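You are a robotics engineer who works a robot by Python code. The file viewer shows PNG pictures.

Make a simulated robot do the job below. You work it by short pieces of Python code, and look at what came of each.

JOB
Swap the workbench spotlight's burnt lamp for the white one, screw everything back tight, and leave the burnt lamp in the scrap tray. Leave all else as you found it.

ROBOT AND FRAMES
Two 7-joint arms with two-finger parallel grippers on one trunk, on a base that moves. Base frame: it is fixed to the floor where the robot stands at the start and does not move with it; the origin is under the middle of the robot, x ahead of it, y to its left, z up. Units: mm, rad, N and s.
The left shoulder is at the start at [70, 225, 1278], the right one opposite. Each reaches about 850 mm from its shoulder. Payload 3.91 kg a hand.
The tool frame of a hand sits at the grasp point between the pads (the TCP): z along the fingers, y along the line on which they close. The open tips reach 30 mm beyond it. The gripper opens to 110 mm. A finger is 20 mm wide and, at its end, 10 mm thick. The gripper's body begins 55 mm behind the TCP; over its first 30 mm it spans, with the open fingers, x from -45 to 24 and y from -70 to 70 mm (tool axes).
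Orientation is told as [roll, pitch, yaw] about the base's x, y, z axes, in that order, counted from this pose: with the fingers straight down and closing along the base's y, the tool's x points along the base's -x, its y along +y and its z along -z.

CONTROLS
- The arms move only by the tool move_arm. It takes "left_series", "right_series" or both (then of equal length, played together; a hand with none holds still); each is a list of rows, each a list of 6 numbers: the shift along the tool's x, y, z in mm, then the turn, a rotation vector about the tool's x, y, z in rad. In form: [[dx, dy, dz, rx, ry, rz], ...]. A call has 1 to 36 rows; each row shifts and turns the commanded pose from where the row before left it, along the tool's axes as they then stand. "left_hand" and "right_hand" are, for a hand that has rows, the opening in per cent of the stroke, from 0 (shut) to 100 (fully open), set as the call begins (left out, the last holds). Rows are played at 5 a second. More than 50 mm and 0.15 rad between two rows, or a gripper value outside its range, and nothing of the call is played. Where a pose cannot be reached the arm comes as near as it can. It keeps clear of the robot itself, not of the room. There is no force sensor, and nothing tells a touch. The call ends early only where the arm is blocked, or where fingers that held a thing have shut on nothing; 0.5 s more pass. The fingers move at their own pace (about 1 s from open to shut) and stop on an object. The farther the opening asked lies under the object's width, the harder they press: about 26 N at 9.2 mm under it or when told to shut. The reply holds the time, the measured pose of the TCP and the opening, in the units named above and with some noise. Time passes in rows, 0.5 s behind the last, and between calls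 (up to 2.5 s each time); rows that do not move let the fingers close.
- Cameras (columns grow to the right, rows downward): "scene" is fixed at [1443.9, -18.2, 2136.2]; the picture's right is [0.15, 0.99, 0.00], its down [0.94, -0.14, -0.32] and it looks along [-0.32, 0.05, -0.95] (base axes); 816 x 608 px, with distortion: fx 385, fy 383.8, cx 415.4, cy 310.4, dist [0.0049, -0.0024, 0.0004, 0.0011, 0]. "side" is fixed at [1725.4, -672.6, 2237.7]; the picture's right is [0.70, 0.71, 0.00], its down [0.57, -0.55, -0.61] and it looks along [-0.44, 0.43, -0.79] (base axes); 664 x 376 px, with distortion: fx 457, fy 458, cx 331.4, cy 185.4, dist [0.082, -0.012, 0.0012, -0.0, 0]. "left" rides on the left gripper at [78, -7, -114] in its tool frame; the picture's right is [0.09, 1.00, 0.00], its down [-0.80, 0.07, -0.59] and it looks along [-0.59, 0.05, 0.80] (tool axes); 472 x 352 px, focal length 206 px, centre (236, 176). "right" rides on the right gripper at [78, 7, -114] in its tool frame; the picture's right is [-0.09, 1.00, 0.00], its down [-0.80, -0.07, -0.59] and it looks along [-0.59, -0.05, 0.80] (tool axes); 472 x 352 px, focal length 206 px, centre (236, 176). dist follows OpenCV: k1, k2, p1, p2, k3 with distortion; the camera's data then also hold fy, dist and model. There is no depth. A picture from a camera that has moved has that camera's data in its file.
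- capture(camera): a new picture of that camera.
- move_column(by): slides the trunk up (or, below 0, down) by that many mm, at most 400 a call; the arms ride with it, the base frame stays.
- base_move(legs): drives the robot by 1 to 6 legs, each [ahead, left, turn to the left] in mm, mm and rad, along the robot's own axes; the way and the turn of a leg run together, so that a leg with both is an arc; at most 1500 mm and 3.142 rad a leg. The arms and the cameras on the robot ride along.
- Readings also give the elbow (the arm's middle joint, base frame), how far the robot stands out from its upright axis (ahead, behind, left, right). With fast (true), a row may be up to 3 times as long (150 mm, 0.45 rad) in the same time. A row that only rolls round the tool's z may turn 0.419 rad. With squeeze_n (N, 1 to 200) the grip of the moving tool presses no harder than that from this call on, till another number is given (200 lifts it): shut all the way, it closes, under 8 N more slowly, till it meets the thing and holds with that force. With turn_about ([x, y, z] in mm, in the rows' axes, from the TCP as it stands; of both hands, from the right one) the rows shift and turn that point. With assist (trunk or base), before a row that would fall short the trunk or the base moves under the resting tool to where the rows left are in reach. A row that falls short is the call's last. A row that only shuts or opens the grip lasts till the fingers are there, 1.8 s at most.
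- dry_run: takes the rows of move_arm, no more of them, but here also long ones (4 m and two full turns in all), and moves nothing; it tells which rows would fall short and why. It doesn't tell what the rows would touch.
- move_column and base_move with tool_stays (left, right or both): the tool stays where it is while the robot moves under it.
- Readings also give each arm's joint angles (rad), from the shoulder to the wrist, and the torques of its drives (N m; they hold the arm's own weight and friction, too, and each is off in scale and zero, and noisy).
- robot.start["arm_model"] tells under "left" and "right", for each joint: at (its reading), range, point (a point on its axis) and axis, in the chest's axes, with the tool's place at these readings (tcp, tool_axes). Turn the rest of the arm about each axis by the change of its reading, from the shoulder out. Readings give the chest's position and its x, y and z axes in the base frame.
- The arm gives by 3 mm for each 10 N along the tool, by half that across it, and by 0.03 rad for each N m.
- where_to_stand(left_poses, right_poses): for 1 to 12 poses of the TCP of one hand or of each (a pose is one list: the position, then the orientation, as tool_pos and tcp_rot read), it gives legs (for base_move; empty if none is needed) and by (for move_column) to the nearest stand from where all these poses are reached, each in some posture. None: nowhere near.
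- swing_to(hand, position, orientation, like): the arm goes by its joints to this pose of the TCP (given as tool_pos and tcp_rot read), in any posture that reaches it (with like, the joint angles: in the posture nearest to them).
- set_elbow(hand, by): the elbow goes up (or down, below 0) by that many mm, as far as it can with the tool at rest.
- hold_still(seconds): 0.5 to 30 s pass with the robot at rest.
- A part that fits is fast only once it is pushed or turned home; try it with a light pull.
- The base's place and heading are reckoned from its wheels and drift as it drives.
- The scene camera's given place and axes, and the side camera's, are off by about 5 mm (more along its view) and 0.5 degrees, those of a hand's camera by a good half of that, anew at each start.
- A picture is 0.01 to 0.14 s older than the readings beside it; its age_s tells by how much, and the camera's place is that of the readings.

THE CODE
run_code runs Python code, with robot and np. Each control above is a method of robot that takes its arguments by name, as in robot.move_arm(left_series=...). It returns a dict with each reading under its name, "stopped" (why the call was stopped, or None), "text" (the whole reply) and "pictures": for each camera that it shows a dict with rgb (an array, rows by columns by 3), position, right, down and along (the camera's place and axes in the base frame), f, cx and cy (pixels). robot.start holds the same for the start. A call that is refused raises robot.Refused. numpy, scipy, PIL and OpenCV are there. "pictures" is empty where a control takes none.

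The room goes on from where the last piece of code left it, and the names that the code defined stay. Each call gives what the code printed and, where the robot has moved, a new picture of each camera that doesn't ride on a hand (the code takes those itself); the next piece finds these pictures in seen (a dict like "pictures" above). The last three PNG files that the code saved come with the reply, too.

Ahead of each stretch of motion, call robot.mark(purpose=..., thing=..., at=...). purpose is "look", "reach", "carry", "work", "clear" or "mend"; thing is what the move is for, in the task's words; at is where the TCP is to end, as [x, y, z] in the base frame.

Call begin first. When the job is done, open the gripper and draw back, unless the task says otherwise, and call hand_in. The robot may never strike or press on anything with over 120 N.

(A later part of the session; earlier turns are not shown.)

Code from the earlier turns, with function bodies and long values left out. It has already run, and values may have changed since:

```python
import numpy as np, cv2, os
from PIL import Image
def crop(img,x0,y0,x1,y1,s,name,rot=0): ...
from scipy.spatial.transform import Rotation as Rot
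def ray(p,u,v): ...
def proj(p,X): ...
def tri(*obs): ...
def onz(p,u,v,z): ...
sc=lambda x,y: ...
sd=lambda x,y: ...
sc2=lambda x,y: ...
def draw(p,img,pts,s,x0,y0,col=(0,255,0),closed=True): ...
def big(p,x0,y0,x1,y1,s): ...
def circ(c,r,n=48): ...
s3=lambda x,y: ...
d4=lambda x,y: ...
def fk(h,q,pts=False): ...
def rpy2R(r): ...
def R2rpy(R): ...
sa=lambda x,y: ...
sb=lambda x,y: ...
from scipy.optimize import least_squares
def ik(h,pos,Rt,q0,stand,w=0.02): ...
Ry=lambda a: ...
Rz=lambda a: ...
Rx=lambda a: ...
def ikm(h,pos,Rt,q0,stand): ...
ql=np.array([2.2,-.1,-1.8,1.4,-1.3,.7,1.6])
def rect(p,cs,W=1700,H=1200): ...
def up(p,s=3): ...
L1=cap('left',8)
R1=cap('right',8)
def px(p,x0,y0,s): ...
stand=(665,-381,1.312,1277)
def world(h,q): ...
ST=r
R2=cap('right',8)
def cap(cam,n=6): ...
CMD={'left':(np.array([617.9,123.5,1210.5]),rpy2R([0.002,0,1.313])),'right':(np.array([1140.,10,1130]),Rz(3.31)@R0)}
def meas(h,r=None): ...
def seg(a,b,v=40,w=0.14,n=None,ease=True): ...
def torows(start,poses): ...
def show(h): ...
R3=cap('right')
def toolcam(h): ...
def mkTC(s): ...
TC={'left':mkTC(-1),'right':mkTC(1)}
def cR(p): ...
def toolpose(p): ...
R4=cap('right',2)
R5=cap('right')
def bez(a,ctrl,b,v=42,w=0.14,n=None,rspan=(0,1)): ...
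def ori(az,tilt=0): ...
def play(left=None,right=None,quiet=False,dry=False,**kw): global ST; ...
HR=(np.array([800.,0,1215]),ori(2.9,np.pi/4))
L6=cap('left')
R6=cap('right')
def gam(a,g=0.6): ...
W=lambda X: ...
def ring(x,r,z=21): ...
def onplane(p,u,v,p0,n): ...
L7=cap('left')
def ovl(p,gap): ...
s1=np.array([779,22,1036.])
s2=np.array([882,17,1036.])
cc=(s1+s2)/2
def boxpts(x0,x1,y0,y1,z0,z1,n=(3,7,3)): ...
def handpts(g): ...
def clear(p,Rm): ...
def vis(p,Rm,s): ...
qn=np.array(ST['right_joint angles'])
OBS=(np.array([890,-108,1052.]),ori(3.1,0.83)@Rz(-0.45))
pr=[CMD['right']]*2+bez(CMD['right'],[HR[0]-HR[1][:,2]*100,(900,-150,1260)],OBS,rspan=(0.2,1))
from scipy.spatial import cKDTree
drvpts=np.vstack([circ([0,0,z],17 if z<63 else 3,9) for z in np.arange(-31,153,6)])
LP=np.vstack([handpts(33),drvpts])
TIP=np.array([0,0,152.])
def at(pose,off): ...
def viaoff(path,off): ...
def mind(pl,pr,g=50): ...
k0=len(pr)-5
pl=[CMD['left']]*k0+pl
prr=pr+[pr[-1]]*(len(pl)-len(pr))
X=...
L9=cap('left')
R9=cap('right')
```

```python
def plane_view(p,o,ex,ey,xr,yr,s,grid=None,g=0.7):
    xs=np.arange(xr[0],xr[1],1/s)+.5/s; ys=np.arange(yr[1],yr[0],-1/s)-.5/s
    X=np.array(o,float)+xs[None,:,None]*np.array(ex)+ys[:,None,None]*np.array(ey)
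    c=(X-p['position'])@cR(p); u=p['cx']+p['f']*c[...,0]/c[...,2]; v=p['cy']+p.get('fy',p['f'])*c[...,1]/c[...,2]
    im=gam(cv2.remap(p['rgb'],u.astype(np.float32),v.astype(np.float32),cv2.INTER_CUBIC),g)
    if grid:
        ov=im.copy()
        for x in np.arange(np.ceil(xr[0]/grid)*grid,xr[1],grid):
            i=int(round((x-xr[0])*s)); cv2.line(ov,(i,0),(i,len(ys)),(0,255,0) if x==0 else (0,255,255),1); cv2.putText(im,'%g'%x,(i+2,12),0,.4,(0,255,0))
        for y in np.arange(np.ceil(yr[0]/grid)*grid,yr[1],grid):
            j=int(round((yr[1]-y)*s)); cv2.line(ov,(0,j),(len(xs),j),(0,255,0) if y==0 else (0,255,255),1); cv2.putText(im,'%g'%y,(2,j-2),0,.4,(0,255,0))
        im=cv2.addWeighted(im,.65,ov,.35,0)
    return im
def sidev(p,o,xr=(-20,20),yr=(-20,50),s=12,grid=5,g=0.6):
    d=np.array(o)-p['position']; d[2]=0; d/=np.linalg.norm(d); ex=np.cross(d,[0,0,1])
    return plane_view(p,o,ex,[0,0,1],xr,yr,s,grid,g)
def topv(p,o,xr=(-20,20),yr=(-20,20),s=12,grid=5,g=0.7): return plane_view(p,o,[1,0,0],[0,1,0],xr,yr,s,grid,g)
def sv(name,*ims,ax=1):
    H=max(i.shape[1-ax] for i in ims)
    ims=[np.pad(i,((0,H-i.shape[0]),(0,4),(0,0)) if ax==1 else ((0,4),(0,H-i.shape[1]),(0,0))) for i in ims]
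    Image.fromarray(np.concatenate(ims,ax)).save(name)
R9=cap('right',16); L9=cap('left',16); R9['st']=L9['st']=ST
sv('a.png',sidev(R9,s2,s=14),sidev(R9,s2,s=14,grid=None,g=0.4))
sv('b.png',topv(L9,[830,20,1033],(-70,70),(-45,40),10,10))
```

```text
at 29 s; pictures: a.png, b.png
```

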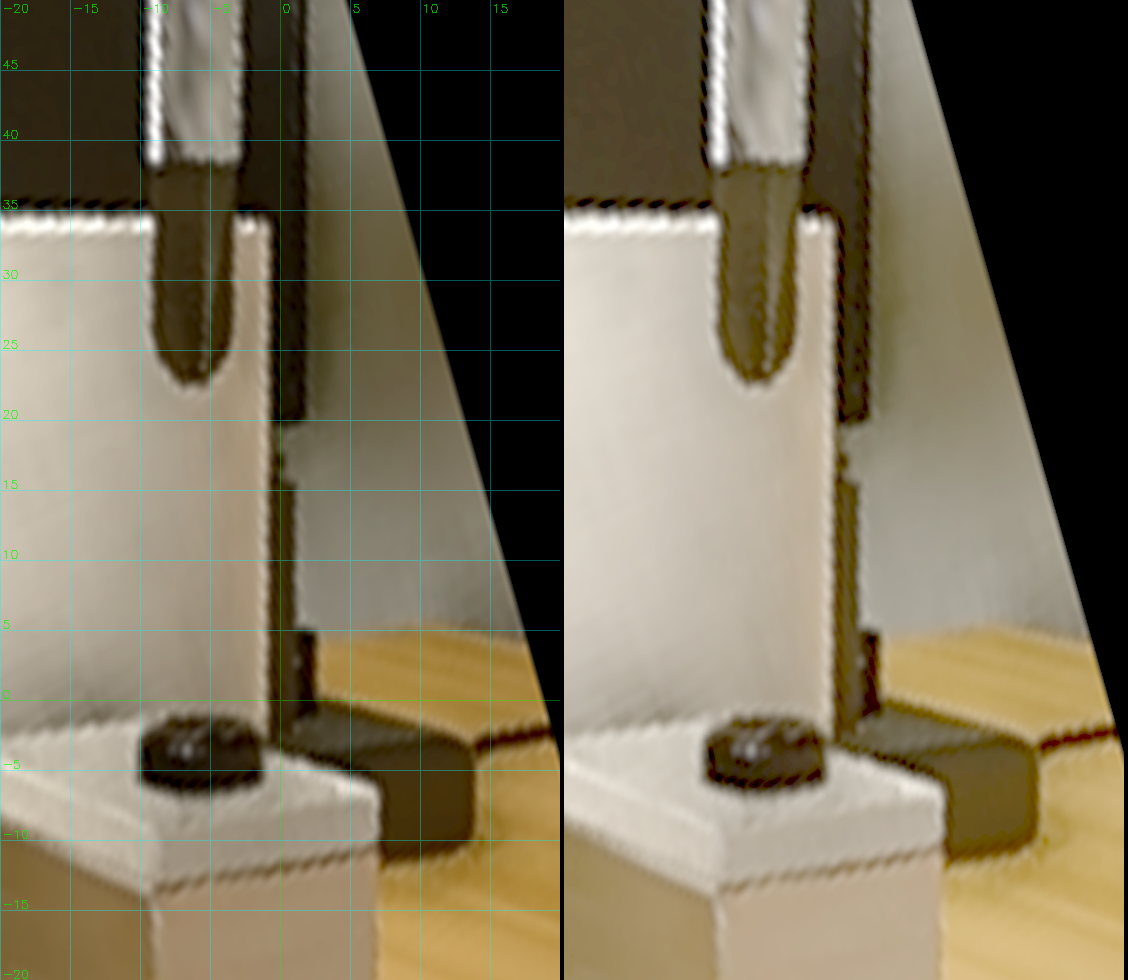

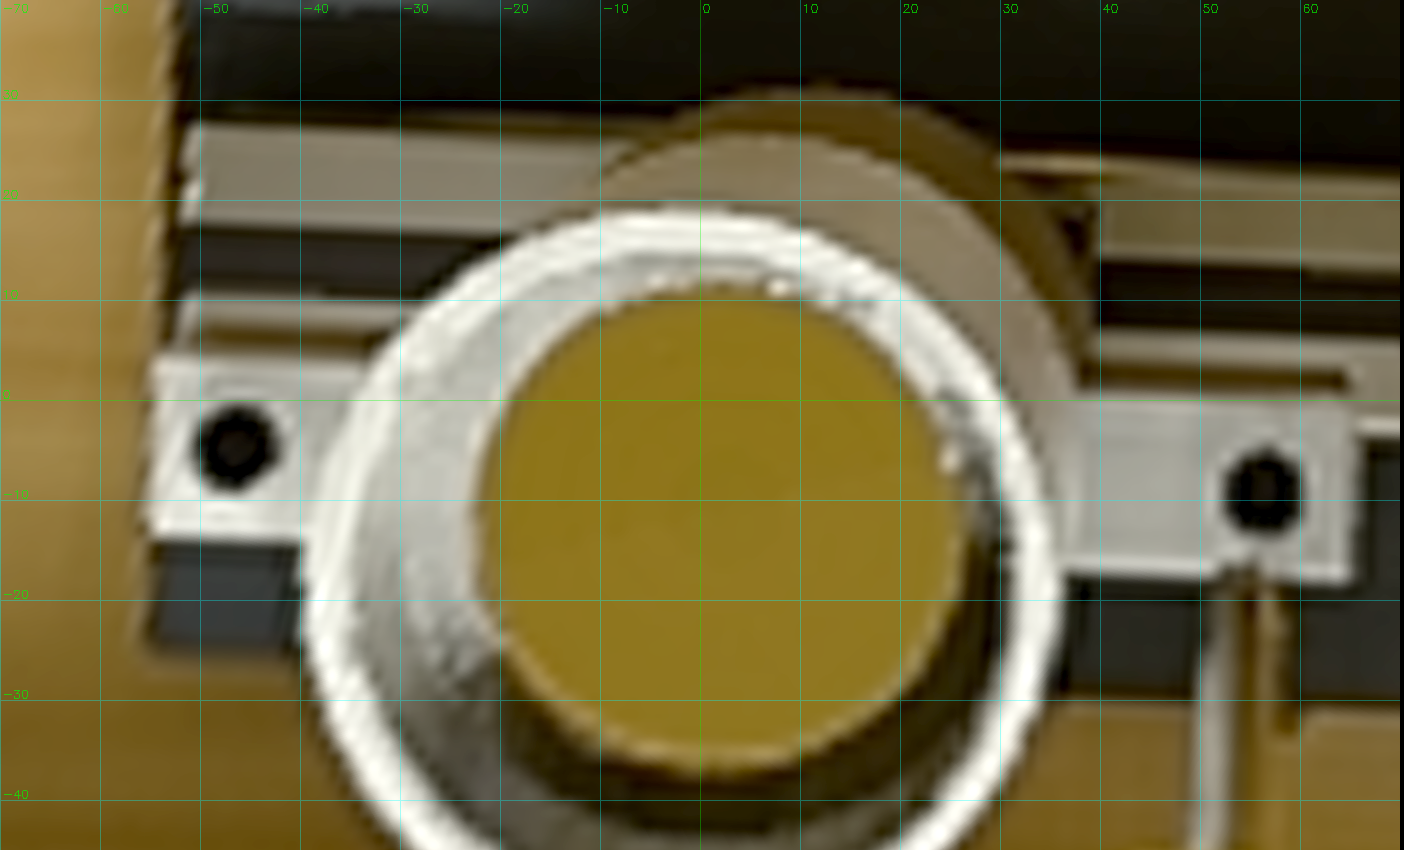

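```python
def roll(p0,az0,p1,az1,w=0.41,n=None,off=(0,0,0)):
    n=n or int(np.ceil(abs(az1-az0)/w))
    return [at((np.array(p0)+(np.array(p1)-p0)*t,ori(az0+(az1-az0)*t)),-np.array(off,float)) for t in np.arange(1,n+1)/n]
p0=CMD['left'][0]; p1=p0+[0,0,-12]
robot.mark(purpose='reach',thing='near screw',at=[float(x) for x in p1])
r=play(left=roll(p0,-1.7,p1,-4.95)); AZ=-4.95
print([ (k,v) for k,v in r.items() if 'allow' in k])
def both(n=10):
    a=cap('left',n); b=cap('right',n); a['st']=b['st']=ST; a['cmd']=CMD['left']; b['cmd']=CMD['right']; return a,b
L10,R10=both()
sv('a.png',sidev(R10,s2,s=14),topv(L10,[830,20,1033],(-70,70),(-45,45),8,10))
Image.fromarray(up(L10)).save('b.png')
```

```text
left t 31.5 pos [ 881.4   17.1 1208.1] err [-1.6  0.1  2.1] rot err(mrad) [-4.  1.  5.] gap 33.2 
   q [2.686, -0.262, -2.327, 1.494, -0.377, 1.121, -2.625] tau [11.86, 9.51, 2.32, -8.07, -0.19, 0.0, -0.21]
[("left joints allow a turn about the tool's z of", [0.0, -6.283])]
at 32 s; pictures: scene, side, a.png, b.png
```

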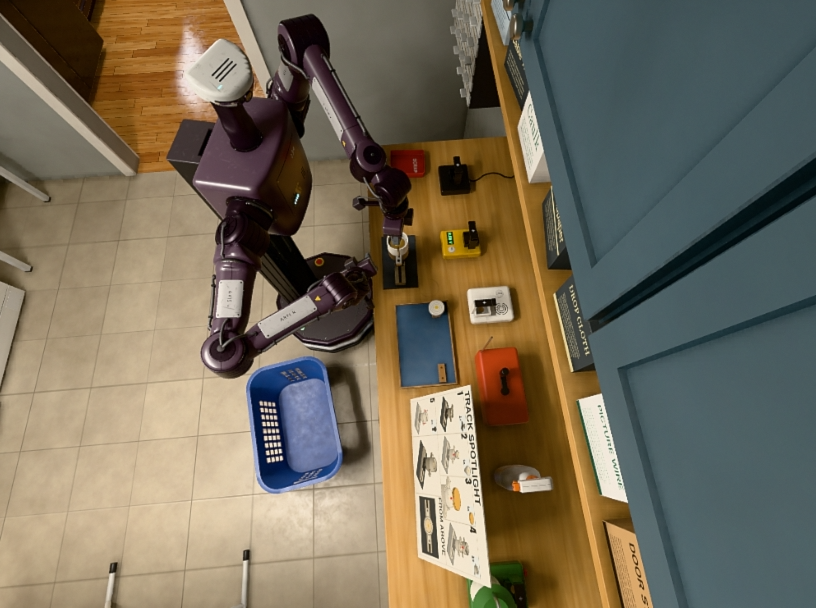

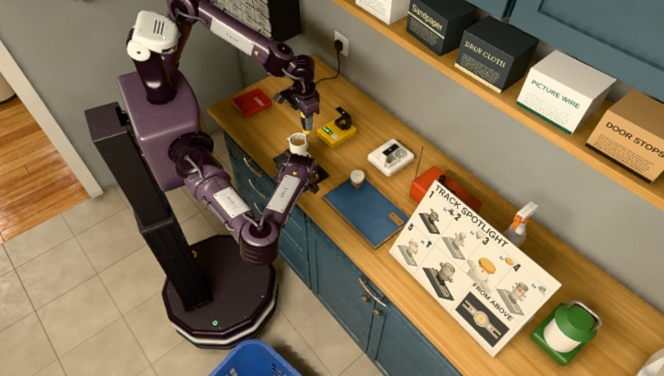

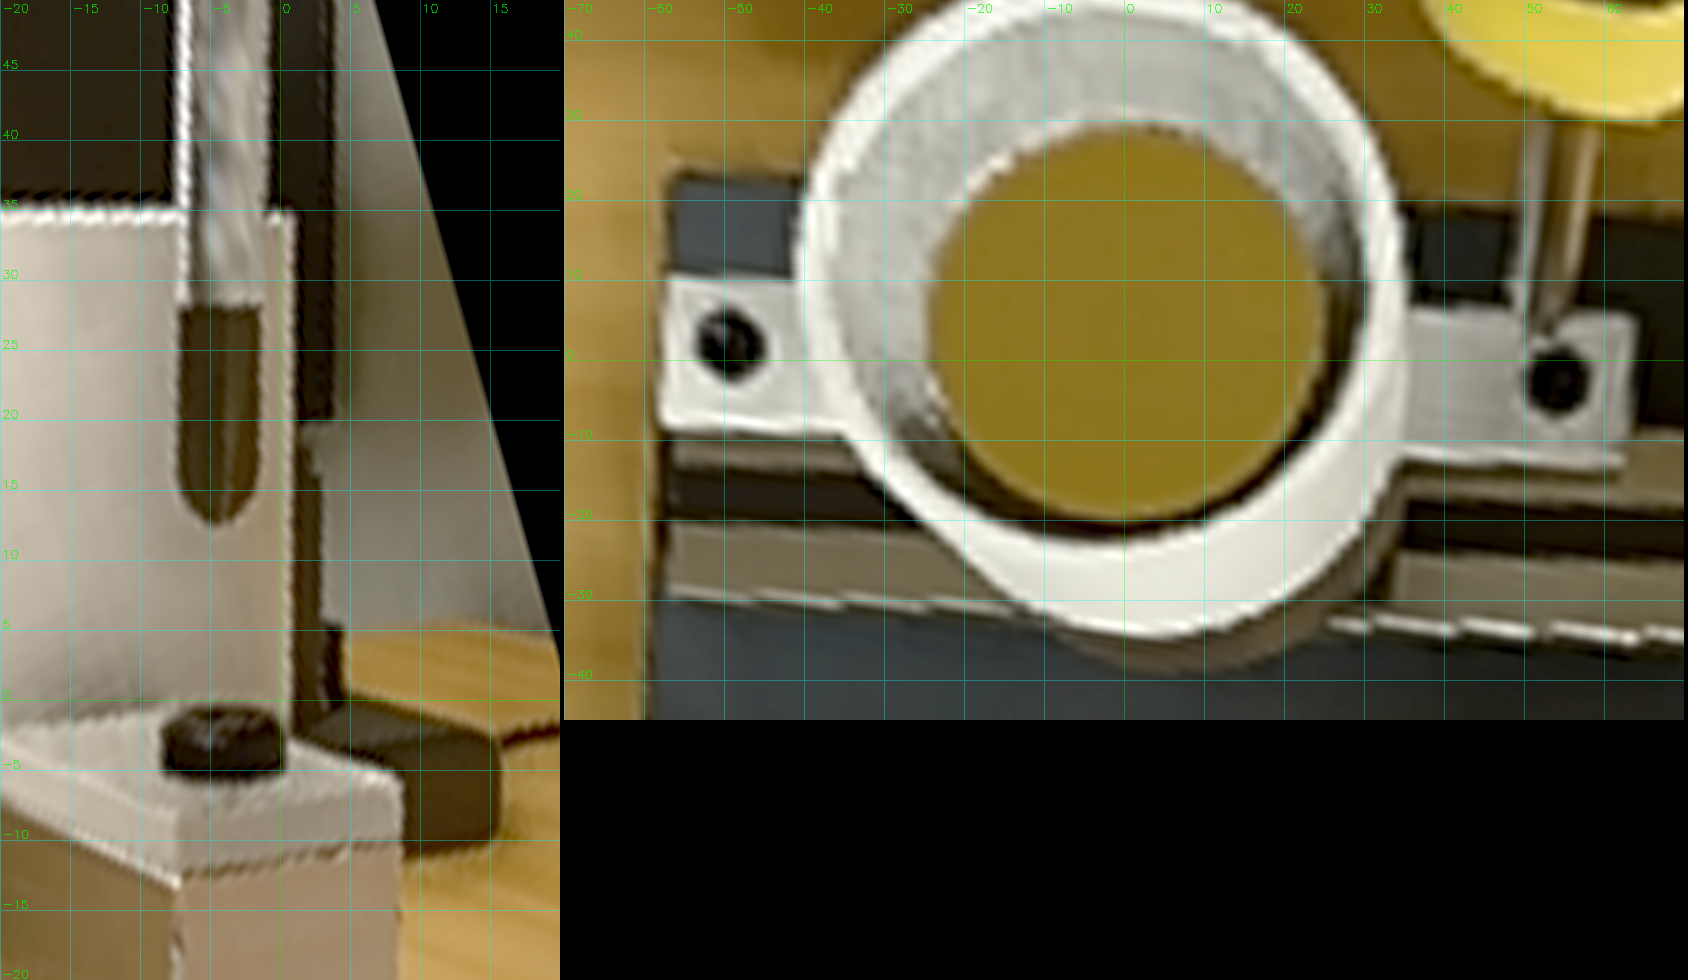

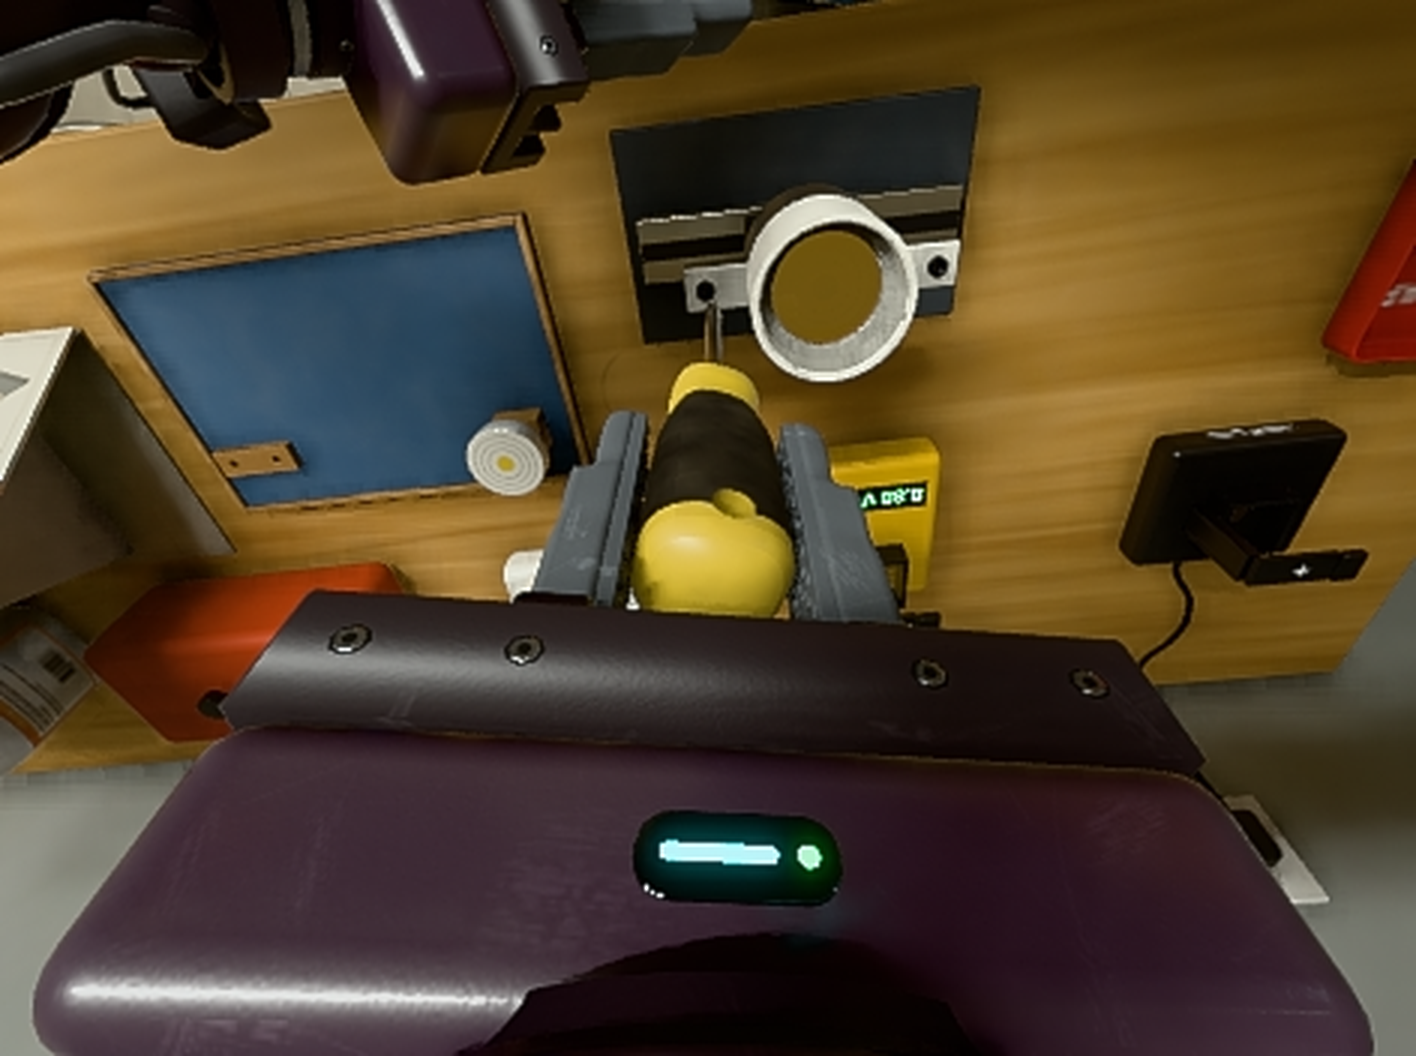

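```python
PICS=dict(L1=L1,R1=R1,R2=R2,R3=R3,R4=R4,R5=R5,L6=L6,R6=R6,L7=L7,L9=L9,R9=R9,L10=L10,R10=R10)
def gray(p): return p['rgb'].astype(np.float32).mean(2)
def blob(p,u,v,rad,sign=-1,img=None):
    G=gray(p) if img is None else img; s=4
    for it in range(3):
        g=np.arange(-rad,rad+.01,1/s); X,Y=np.meshgrid(g,g); m=X**2+Y**2<=rad**2
        A=sign*cv2.remap(G,(X+u).astype(np.float32),(Y+v).astype(np.float32),cv2.INTER_CUBIC)
        bg=np.median(A[m&(X**2+Y**2>(rad*.8)**2)]); fg=np.percentile(A[m],97)
        w=np.clip(((A-bg)/(fg-bg+1e-6)-.35)/.3,0,1)*m
        u+=(w*X).sum()/w.sum(); v+=(w*Y).sum()/w.sum()
    return u,v
OB=[]
def add(name,pic,x,y,s=3,x0=0,y0=0,b=None,sig=0.6,sign=-1):
    u,v=x0+x/s-.5,y0+y/s-.5
    if b:
        p=PICS[pic]; u2,v2=blob(p,u,v,b,sign,p['rgb'][...,2].astype(np.float32) if name.startswith('lamp') else None)
        if np.hypot(u2-u,v2-v)<1.2: u,v=u2,v2; sig=0.3
        else: print('far',name,pic,u2-u,v2-v)
    OB.append((name,pic,u,v,sig))
add('s1','L1',254,92,b=7); add('s1','L9',496,286,b=5); add('s1','L10',937,266,b=5); add('s1','R1',1190,335,10,250,20)
add('s2','R1',869,234,b=5); add('s2','L9',717,288,b=5); add('s2','L10',705,290,b=4.5)
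for k_ in('R9','R10'): add('s2',k_,176,266,sig=.5); add('PC',k_,581,254,sig=1)
add('PA','L1',181,242); add('PA','R1',95,838,10,250,20); add('PA','R2',597,578); add('PA','L9',802,121); add('PA','L10',644,343)
add('PB','R1',732,112); add('PB','R2',765,594); add('PB','L9',785,332); add('PB','L10',610,130)
add('PC','L9',486,331); add('PC','L10',978,87); add('PD','L1',497,198); add('PD','L9',445,119); add('PD','L10',949,313)
add('chg','L1',905,477); add('chg','L10',1301,570,b=4,sign=1); add('chg','R6',499,352,b=3,sign=1)
add('wd','L1',127,601,b=4,sign=1); add('wd','R2',126,496,b=6,sign=1); add('wd','L6',1108,254,b=3,sign=1)
add('ts','L1',481,557,b=4,sign=1); add('ts','R6',58,104,b=7,sign=1)
add('h1a','R2',505,51,b=5); add('h1a','R3',376,104,b=8); add('h1a','R4',249,103,b=10)
add('lampa','L1',8,358); add('lampa','R1',656,436,b=5)
add('hang','R1',722,410,10,100,60,sig=1); add('hang','R2',720,399); add('hang','R3',722,586)
add('lampb','L6',920,205,b=4); add('lampb','L7',995,158,6,150,60,b=4); add('lampb','L10',506,464,b=5)
add('h1b','R5',203,105,b=10); add('h1b','L10',279,457,b=3); add('h1b','L7',912,316,6,150,60)
add('estop','R2',882,552); add('estop','L9',497,410); add('grn','R2',992,390); add('grn','R3',1022,434)
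# ear corners (top face)
add('e2a','R1',317,525,10,250,20); add('e2a','L9',737,306); add('e2a','L10',684,269); add('e2b','R1',335,664,10,250,20); add('e2b','L9',738,267); add('e2b','L10',686,311)
for k_ in('R9','R10'): add('e2b',k_,101,219,sig=1); add('e2a',k_,207,252,sig=1.5)
add('e1a','R1',1250,232,10,250,20); add('e1a','L1',888,1101,10,0,-90); add('e1a','L9',479,305); add('e1a','L10',960,240)
add('e1b','R1',1243,385,10,250,20); add('e1b','L1',968,1287,10,0,-90); add('e1b','L9',473,266); add('e1b','L10',955,284)
# tool-fixed: body screws
TOB=[]
for h,p,pts in[('left',L10,[(350,639),(524,649),(930,673),(1090,682)]),('right',R2,[(340,686),(503,678),(920,655),(1101,645)])]:
    for i,(x,y) in enumerate(pts): TOB.append((h,i,x/3-.5,y/3-.5))
sv('a.png',gam(big(L10,220,85,255,130,24),.6),gam(big(L9,220,85,255,130,24),.6))
sv('b.png',gam(big(R9,20,70,80,170,12),.6),gam(big(R10,20,70,80,170,12),.6))
```

```text
far ts R6 -0.8395408935015958 1.673884807113545
at 32 s; pictures: a.png, b.png
```

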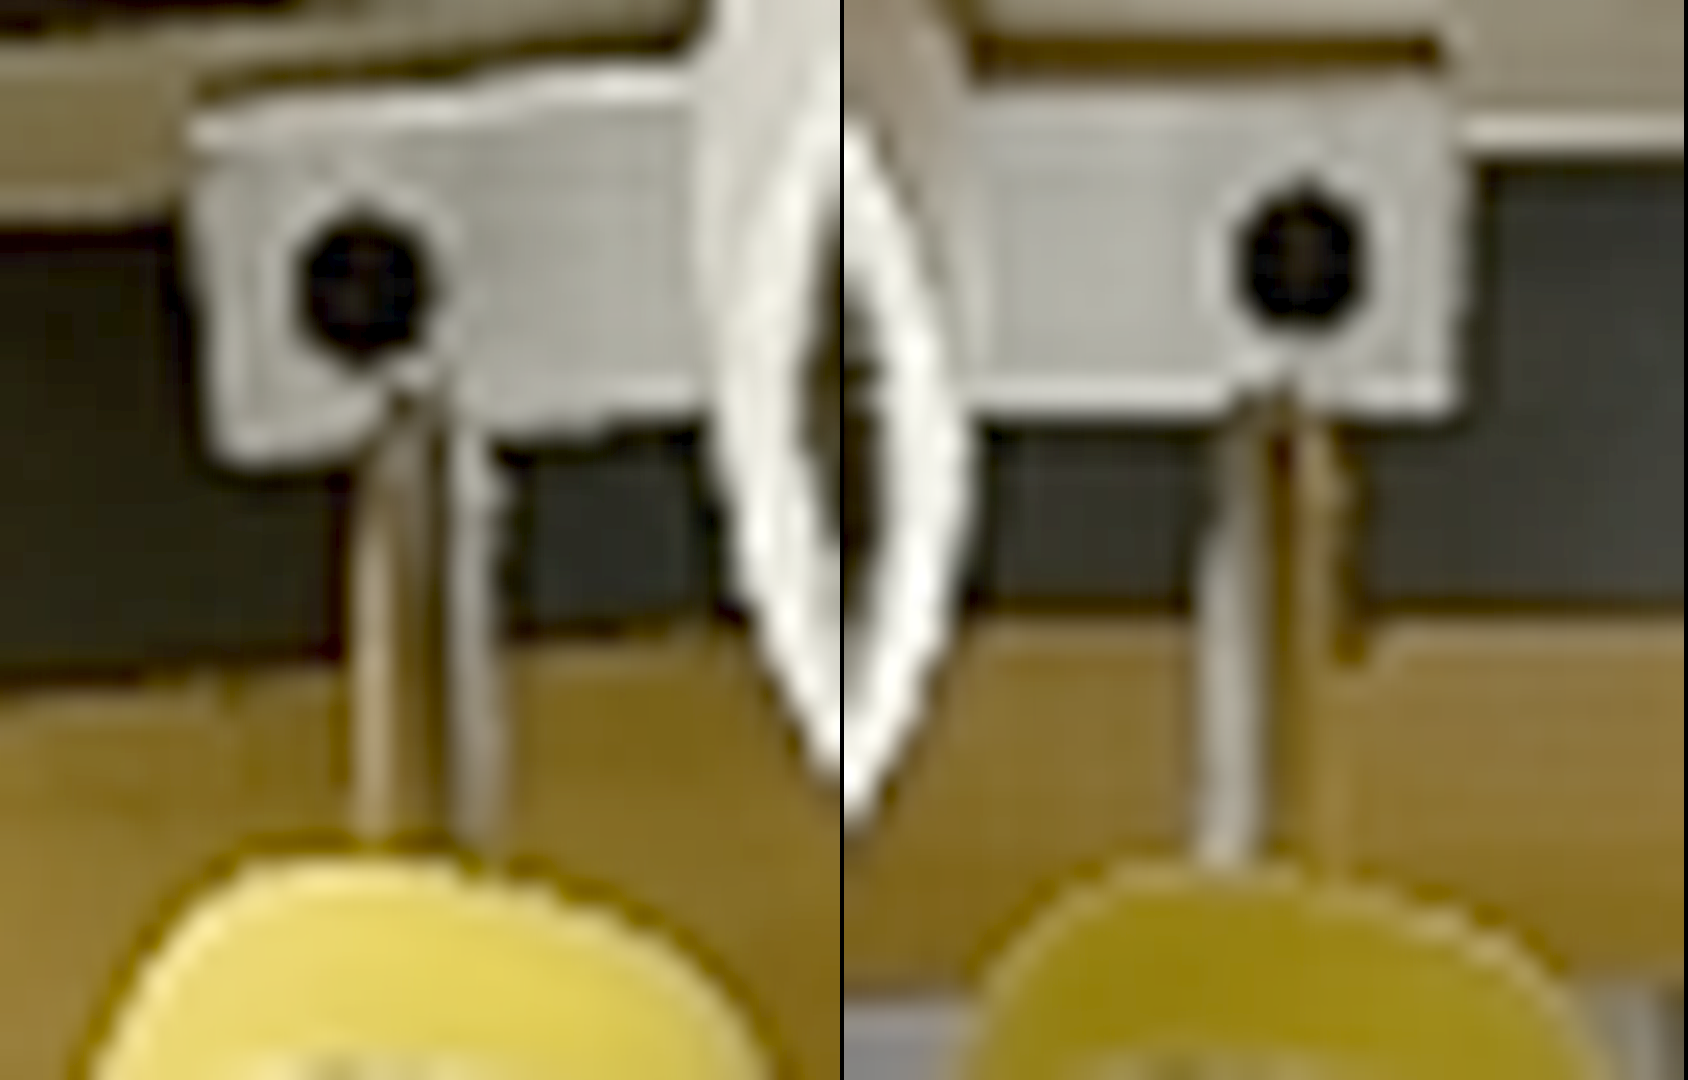

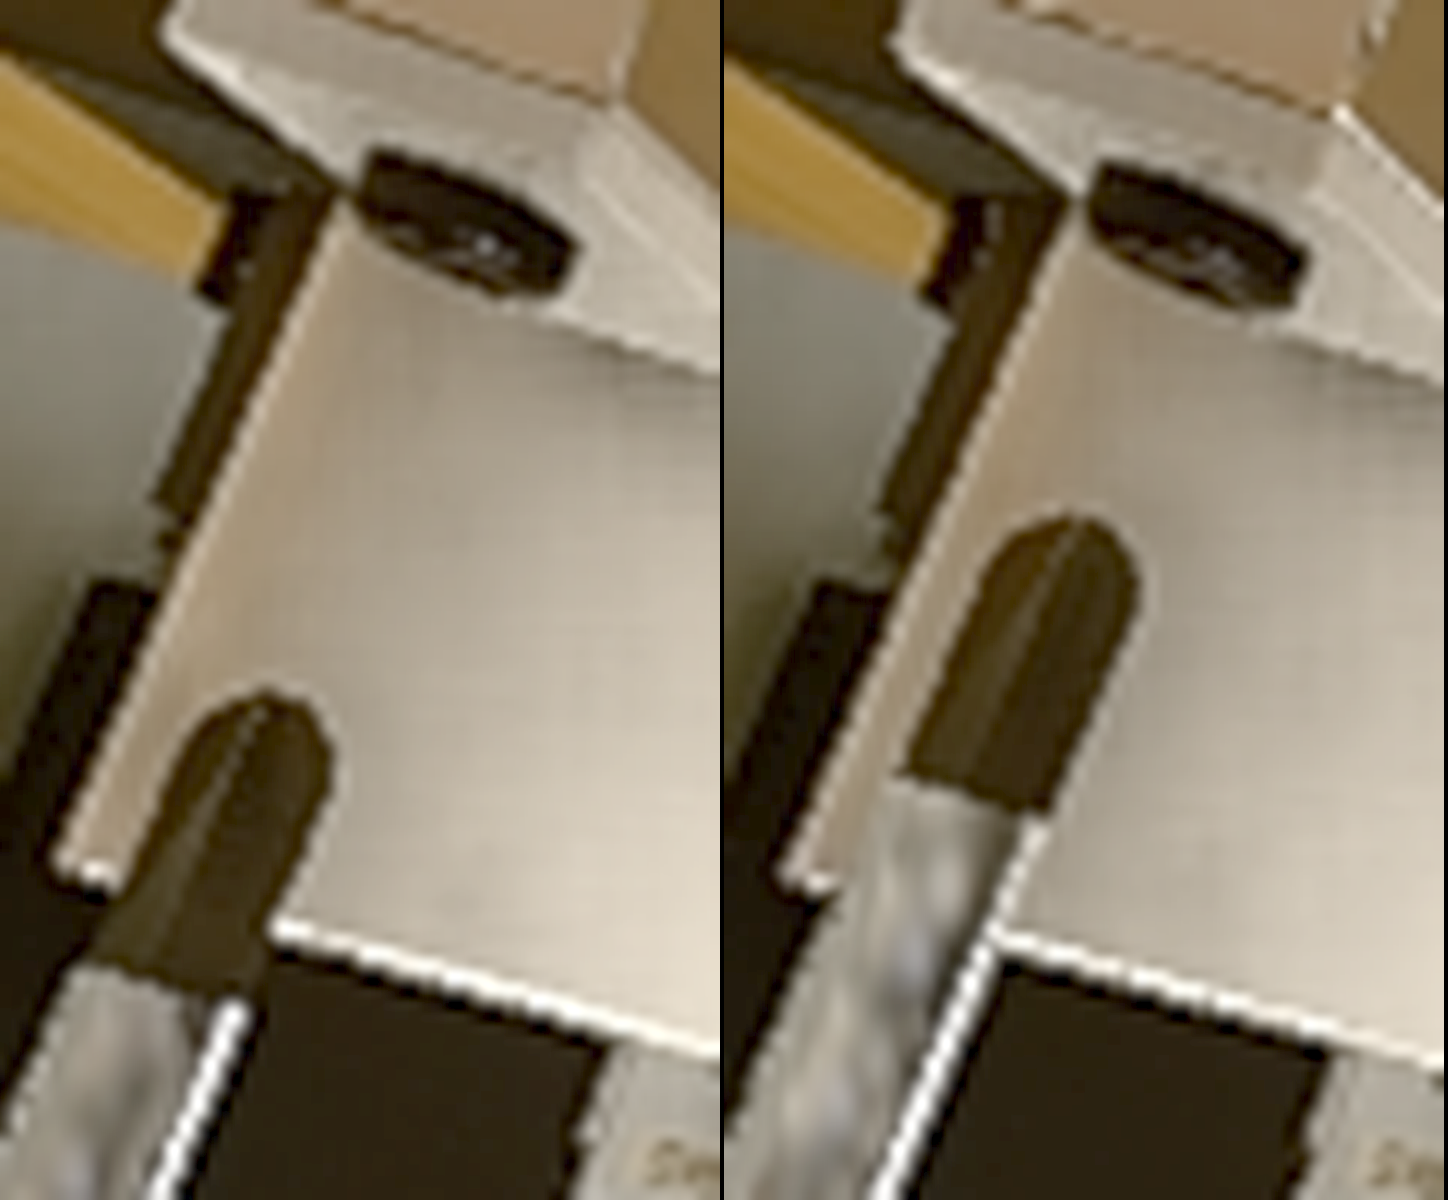

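```python
OB=[o for o in OB if not(o[0] in('s2','e2a','e2b') and o[1] in('R9','R10'))]
add('s2','R9',468,224,12,20,70,sig=.3); add('s2','R10',473,233,12,20,70,sig=.3)
add('e2b','R9',160,35,12,20,70); add('e2b','R10',165,45,12,20,70); add('e2a','R10',575,185,12,20,70,sig=1)
TIPOB=[('R9','L9',20+283/12-.5,70+690/12-.5),('R10','L10',20+366/12-.5,70+514/12-.5)]
TIPL=(237.2,101.0)
def prior(p):
    a,Rm=toolpose(p)
    if 'st' in p:
        b,R2_=meas(p['hand'],p['st']); return (a+b)/2,Rot.from_matrix([Rm,R2_]).mean().as_matrix(),0.6
    return a,Rm,0.8
def rv(x): return Rot.from_rotvec(x).as_matrix()
def runBA(OB,TIPOB,verbose=True):
    global CAL,PT,POSE,TIPE
    names=sorted({o[0] for o in OB}); pn=sorted({o[1] for o in OB}); pri={k:prior(PICS[k]) for k in pn}
    X0=np.array([tri(*[(PICS[o[1]],o[2],o[3]) for o in OB if o[0]==n])[0] for n in names])
    x0=np.r_[np.zeros(12),[0,0,153],[20,53,30,-60],np.zeros(6*len(pn)),X0.ravel()]
    def un(x):
        cal={h:(TC[h]['position']+x[6*i:6*i+3],rv(x[6*i+3:6*i+6]/1000)@cR(TC[h])) for i,h in enumerate(('left','right'))}
        d=x[19:19+6*len(pn)].reshape(-1,6)
        pose={k:(pri[k][0]+d[i,:3],rv(d[i,3:]/1000)@pri[k][1]) for i,k in enumerate(pn)}
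        return cal,x[12:15],x[15:19],d,pose,dict(zip(names,x[19+6*len(pn):].reshape(-1,3)))
    def pj(c,Xt):
        q=c[1].T@(Xt-c[0]); return np.array([235.5,175.5])+206.2*q[:2]/q[2]
    def f(x):
        cal,tip,bs,d,pose,pt=un(x); r=[]
        for n,k,u,v,sg in OB: r.append((pj(cal[PICS[k]['hand']],pose[k][1].T@(pt[n]-pose[k][0]))-[u,v])/sg)
        for kr,kl,u,v in TIPOB: r.append((pj(cal['right'],pose[kr][1].T@(pose[kl][0]+pose[kl][1]@tip-pose[kr][0]))-[u,v])/.4)
        r.append((pj(cal['left'],tip)-TIPL)/.3)
        for h,i,u,v in TOB: r.append((pj(cal[h],np.array([bs[0],[-bs[1],-bs[2],bs[2],bs[1]][i],bs[3]]))-[u,v])/.5)
        r.append(x[:12]/np.tile([2,2,2,4,4,4],2))
        r.append((d/np.array([[pri[k][2]]*3+[1.7]*3 for k in pn])).ravel())
        return np.concatenate(r)
    s=least_squares(f,x0,loss='soft_l1',f_scale=2); CAL,TIPE,bs,d,POSE,PT=un(s.x)
    sd=np.sqrt(np.diag(np.linalg.inv(s.jac.T@s.jac)))
    print('cost',s.cost,len(s.fun),len(x0)); print('cal',s.x[:12],'\n sd',sd[:12]); print('tip',TIPE,sd[12:15],'bs',bs)
    res=s.fun[:2*len(OB)].reshape(-1,2)
    for o,e in zip(OB,res):
        if np.abs(e).max()>2.2: print('  res',o[:2],e*o[4])
    print(' tipres',s.fun[2*len(OB):2*len(OB)+2*len(TIPOB)+18])
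    if verbose:
        for i,k in enumerate(pn): print(k,d[i])
        for n in names: print(n,PT[n])
runBA(OB,TIPOB)
for k_ in('L9','L10'): print(k_,at(POSE[k_],TIPE)[0]-PT['s2'])
```

```text
cost 23.418369099184332 248 157
cal [ 2.84 -0.75 -2.35  1.76  2.9   3.59  2.32 -1.93 -0.46  2.83 -0.88 -4.34] 
 sd [0.67 0.62 1.01 1.48 1.95 1.92 0.67 0.44 1.   1.73 2.26 2.08]
tip [  0.69   1.22 158.93] [0.46 0.57 1.14] bs [ 22.91  45.85  25.16 -64.57]
 tipres [ 0.41  0.24 -0.09  0.08  0.6  -1.08 -0.27 -0.14  0.25  0.07  0.2   0.05 -0.1   0.33 -0.04  0.25  0.12 -0.34  0.18 -0.15 -0.25 -0.04]
L1 [-0.46 -0.26  0.19  0.41 -0.08  0.54]
L10 [ 0.09 -0.26 -0.44 -0.46 -0.05 -0.73]
L6 [-0.14 -0.07 -0.18 -0.19  0.49 -0.03]
L7 [0.02 0.16 0.05 0.22 0.01 0.24]
L9 [-0.33 -0.04 -0.14 -0.29  0.33 -0.32]
R1 [ 0.06  0.29 -0.01  0.18 -0.09 -0.37]
R10 [-0.1  -0.46 -0.22 -0.45  0.14  0.24]
R2 [ 0.6  -0.88 -0.15 -0.85 -0.27  0.14]
R3 [-0.36  0.21  0.2  -0.03 -0.27  0.9 ]
R4 [-0.17 -0.57 -0.31 -0.17  0.11 -0.1 ]
R5 [ 0.05  0.56  0.36  0.23 -0.11  0.13]
R6 [ 0.07  0.3   0.23  0.53  0.27 -0.5 ]
R9 [ 0.57  1.1   0.63  0.77 -0.15 -0.42]
PA [934.43  69.87 923.18]
PB [928.51 -48.11 921.61]
PC [730.35 -38.29 922.35]
PD [737.21  79.4  923.71]
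chg [ 524.08  253.65 1011.19]
e1a [ 771.06    9.8  1031.51]
e1b [ 772.     27.75 1032.17]
e2a [ 893.1     3.73 1031.98]
e2b [ 894.13   21.37 1032.28]
estop [ 466.21 -403.55  265.4 ]
grn [ 829.36 -493.92  271.54]
h1a [1219.13   98.22  938.35]
h1b [1216.96  111.76  929.2 ]
hang [1087.47    1.3   953.98]
lampa [1034.3   105.44  975.38]
lampb [1031.52  117.36  974.95]
s1 [ 780.66   18.61 1033.97]
s2 [ 884.11   13.5  1033.57]
ts [ 794.34  265.24 1015.92]
wd [1047.02  261.32 1015.77]
L9 [-1.69  0.51 25.62]
L10 [-3.28  1.81 15.1 ]
at 32 s; pictures: none, as the robot has not moved
```

```python
def fix(p,pose=None):
    pos,Rm=(pose or prior(p))[:2]; c=CAL[p['hand']]; q=dict(p); M=Rm@c[1]
    q.update(position=pos+Rm@c[0],right=M[:,0],down=M[:,1],along=M[:,2]); q['tool']=(pos,Rm); return q
def tcam(h):
    c=CAL[h]; return dict(position=c[0],right=c[1][:,0],down=c[1][:,1],along=c[1][:,2],f=206.2,cx=235.5,cy=175.5)
s1=PT['s1'].copy(); s2=PT['s2'].copy(); cc=(s1+s2)/2
OBSPOSE=POSE['R10']
HIST=[]
def look(s,name='a.png',n=8,side=True):
    global Lc,Rc
    Lc,Rc=both(n); HIST.append((Lc,Rc)); l=fix(Lc)
    print('tip by readings - screw',at(l['tool'],TIPE)[0]-s,' cmd',at(CMD['left'],TIPE)[0]-s)
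    t=at(l['tool'],TIPE)[0]
    a=gam(big(Lc,222,86,253,117,18),.6); cv2.drawMarker(a,(int((TIPL[0]+.5-222)*18),int((TIPL[1]+.5-86)*18)),(255,0,0),0,12,1)
    ims=[sidev(fix(Rc,OBSPOSE),s,(-15,15),(-12,22),16),a] if side else [a]
    sv(name,*ims)
p0=CMD['left'][0]; p1=p0+[3.2,-1.7,-12]
r=play(left=[(p0+[3.2,-1.7,-6],ori(AZ)),(p1,ori(AZ))])
look(s2)
```

```text
left t 32.7 pos [ 884.9   13.9 1195.1] err [-1.3 -1.4  1.1] rot err(mrad) [-3.  2. -3.] gap 33.2 
   q [2.615, -0.248, -2.25, 1.478, -0.571, 1.072, -2.749] tau [12.7, 8.5, 3.16, -7.8, -0.07, 0.05, -0.21]
tip by readings - screw [-0.98  0.2   3.11]  cmd [0.74 1.41 1.5 ]
at 33 s; pictures: scene, side, a.png
```

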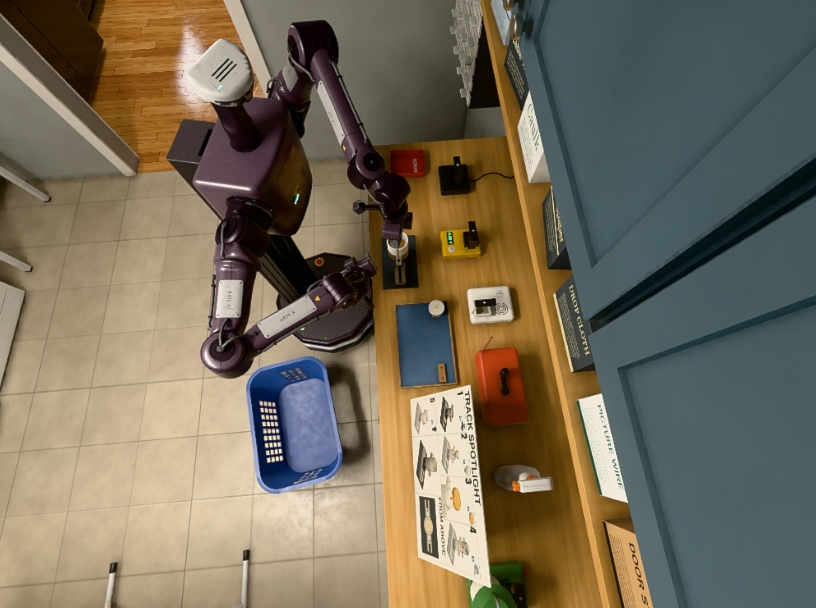

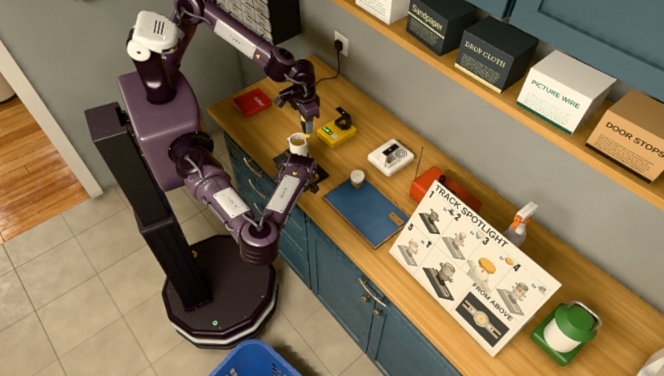

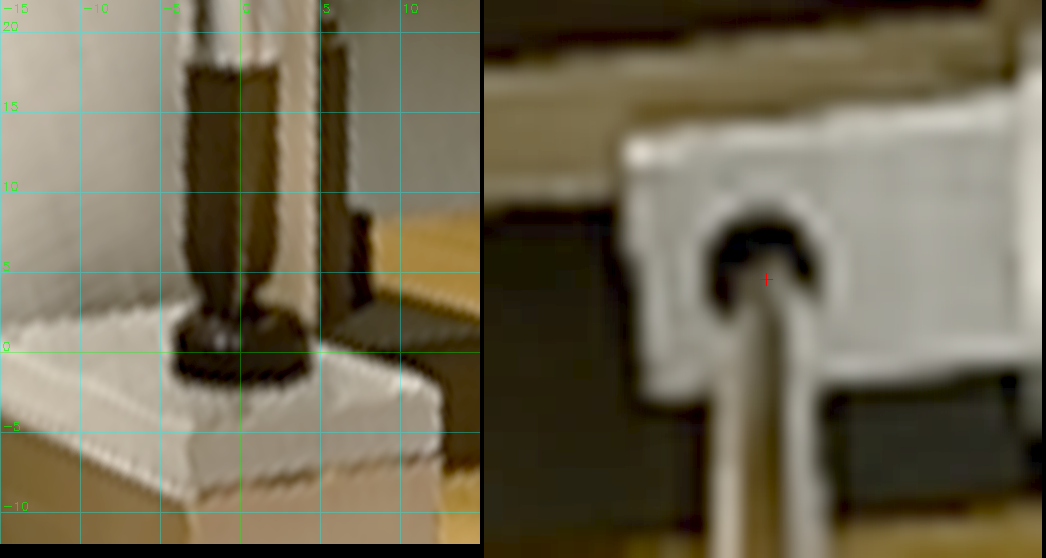

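```python
tc=at(CMD['left'],TIPE)[0]+[0.6,0.3,0]
tp=tc+[0,0,-5]
robot.mark(purpose='work',thing='near screw',at=[float(x) for x in tp+[0,0,159]])
r=play(left=roll(tc,AZ,tp,AZ,n=2,off=TIPE)+roll(tp,AZ,tp,AZ+1.8,n=6,off=TIPE)); AZ+=1.8
look(s2)
```

```text
left t 34.8 pos [ 882.4   13.9 1192.3] err [-2.37 -2.54  3.3 ] rot err(mrad) [-1. -1.  2.] gap 33.2 
   q [2.361, -0.178, -1.953, 1.356, -1.215, 0.867, -1.351] tau [12.64, 5.54, 4.41, -5.49, -0.17, 0.1, -0.26]
tip by readings - screw [-0.52 -0.74 -0.23]  cmd [ 1.34  1.71 -3.5 ]
at 35 s; pictures: scene, side, a.png
```

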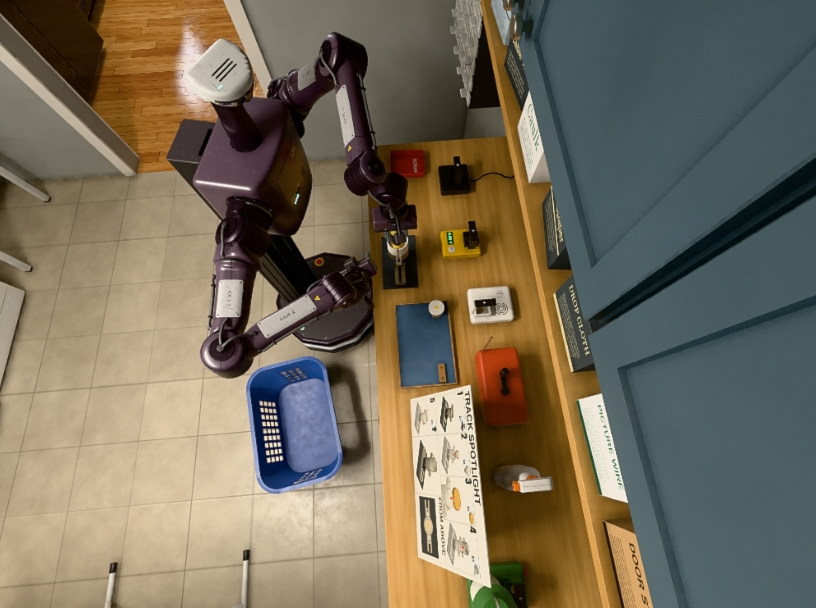

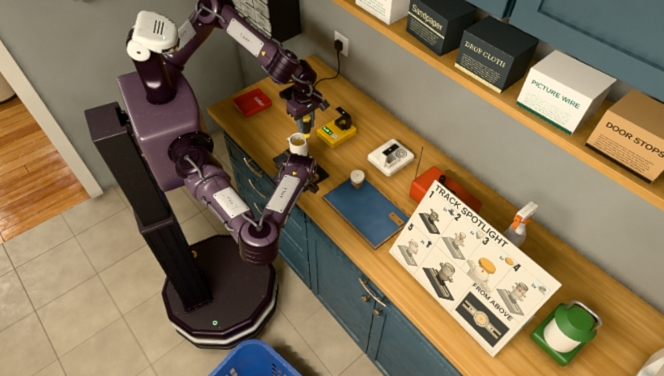

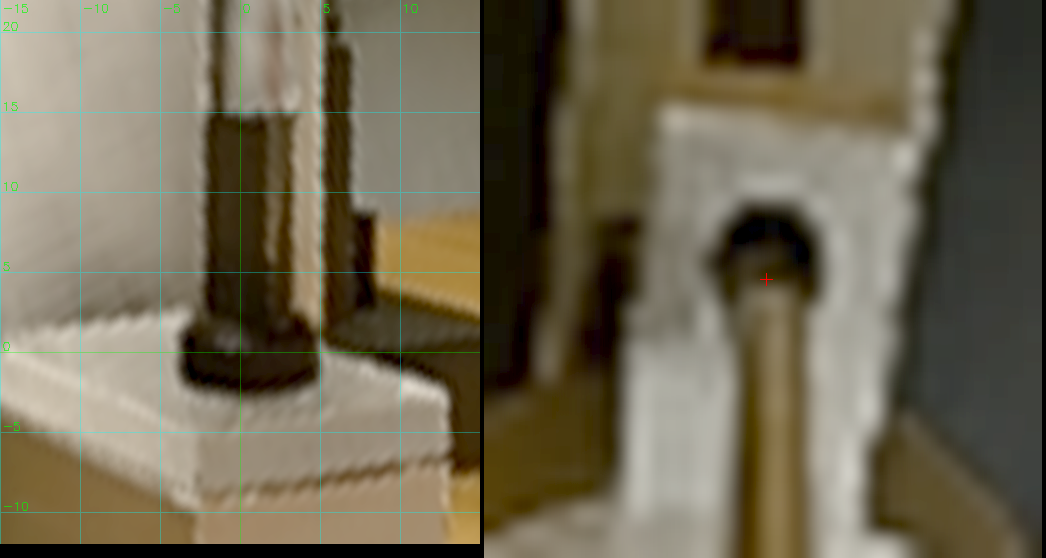

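```python
allow=lambda:[v for k,v in ST.items() if 'allow' in k]
print(allow())
r=play(left=roll(tp,AZ,tp+[0,0,.5],1.1,w=0.39,off=TIPE)); AZ=1.1; tp=tp+[0,0,.5]
print(allow())
look(s2)
```

```text
[[1.745, -4.363]]
left t 37.5 pos [ 886.3   14.5 1193.8] err [-0.55 -0.78  4.3 ] rot err(mrad) [-4.  0.  1.] gap 33.2 
   q [2.311, -0.182, -1.895, 1.309, -1.318, 0.82, 2.836] tau [11.82, 5.15, 5.13, -4.75, 0.04, 0.06, -0.24]
[[1.92, -0.175]]
tip by readings - screw [0.65 1.   1.23]  cmd [ 1.34  1.71 -3.  ]
at 37 s; pictures: scene, side, a.png
```

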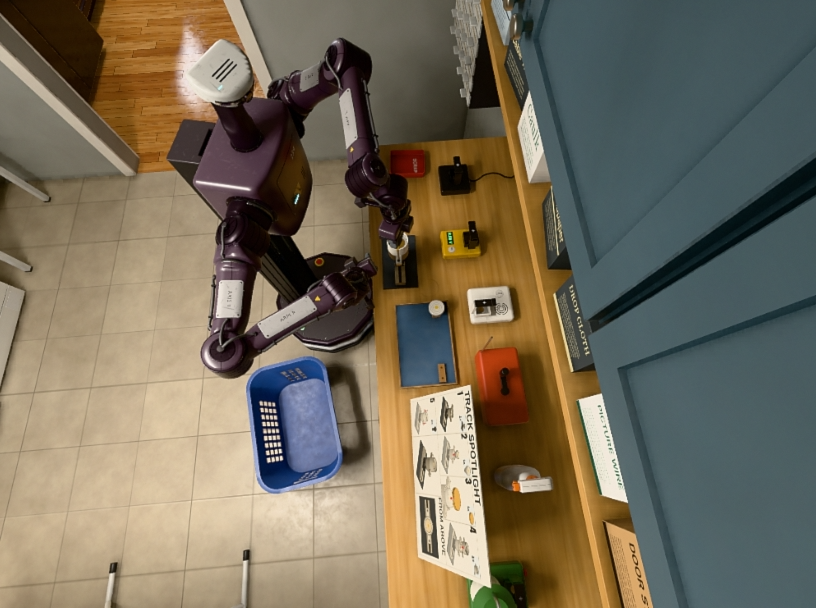

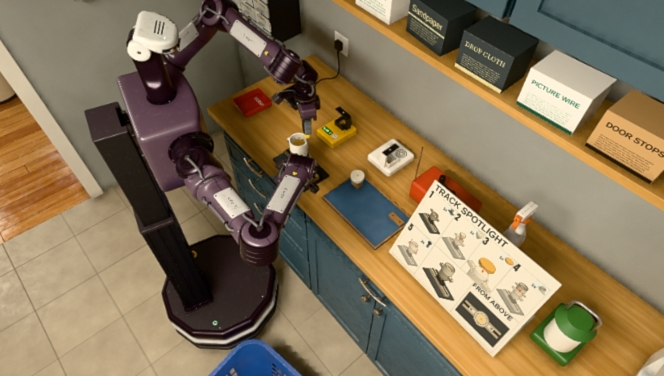

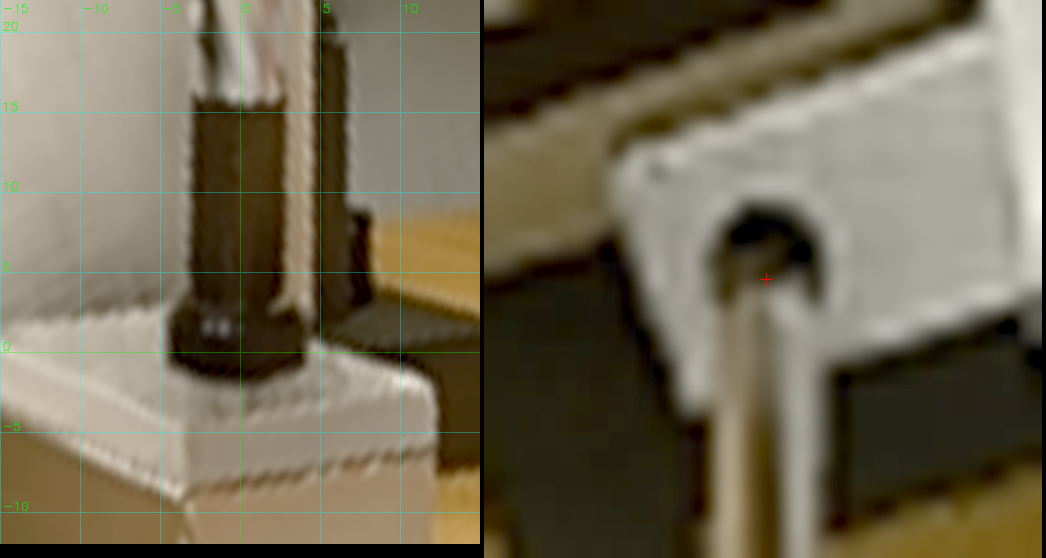

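```python
def cycle(t,az0,az1,az2,rise,lift=8.0,w=0.41):
    t=np.array(t,float); up_=t+[0,0,lift]
    P=roll(t,az0,up_,az0,n=2,off=TIPE)+roll(up_,az0,up_,az1,w,off=TIPE)+roll(up_,az1,t,az1,n=2,off=TIPE)+roll(t,az1,t+[0,0,rise],az2,w,off=TIPE)
    return P
for a1,a2 in[(1.1-2*np.pi,1.1),(1.1-1.5*np.pi,1.1)]:
    P=cycle(tp,AZ,a1,a2,0.7); print(len(P),robot.dry_run(left_series=torows(CMD['left'],P))['text'])
print(robot.dry_run(left_series=torows(CMD['left'],roll(tp,AZ,tp,-5.05,off=TIPE)+roll(tp,-5.05,tp,1.24,off=TIPE)))['text'])
```

```text
36 left hand would fall short: row 19, 20 (row 19: the arm would meet the robot's body; short by 3.0 mm and 0.0 rad; another posture of the arm reaches the last pose; with assist the robot looks for a place from which the rows are in reach)
28 every row is in reach
every row is in reach
at 37 s; pictures: scene, side
```

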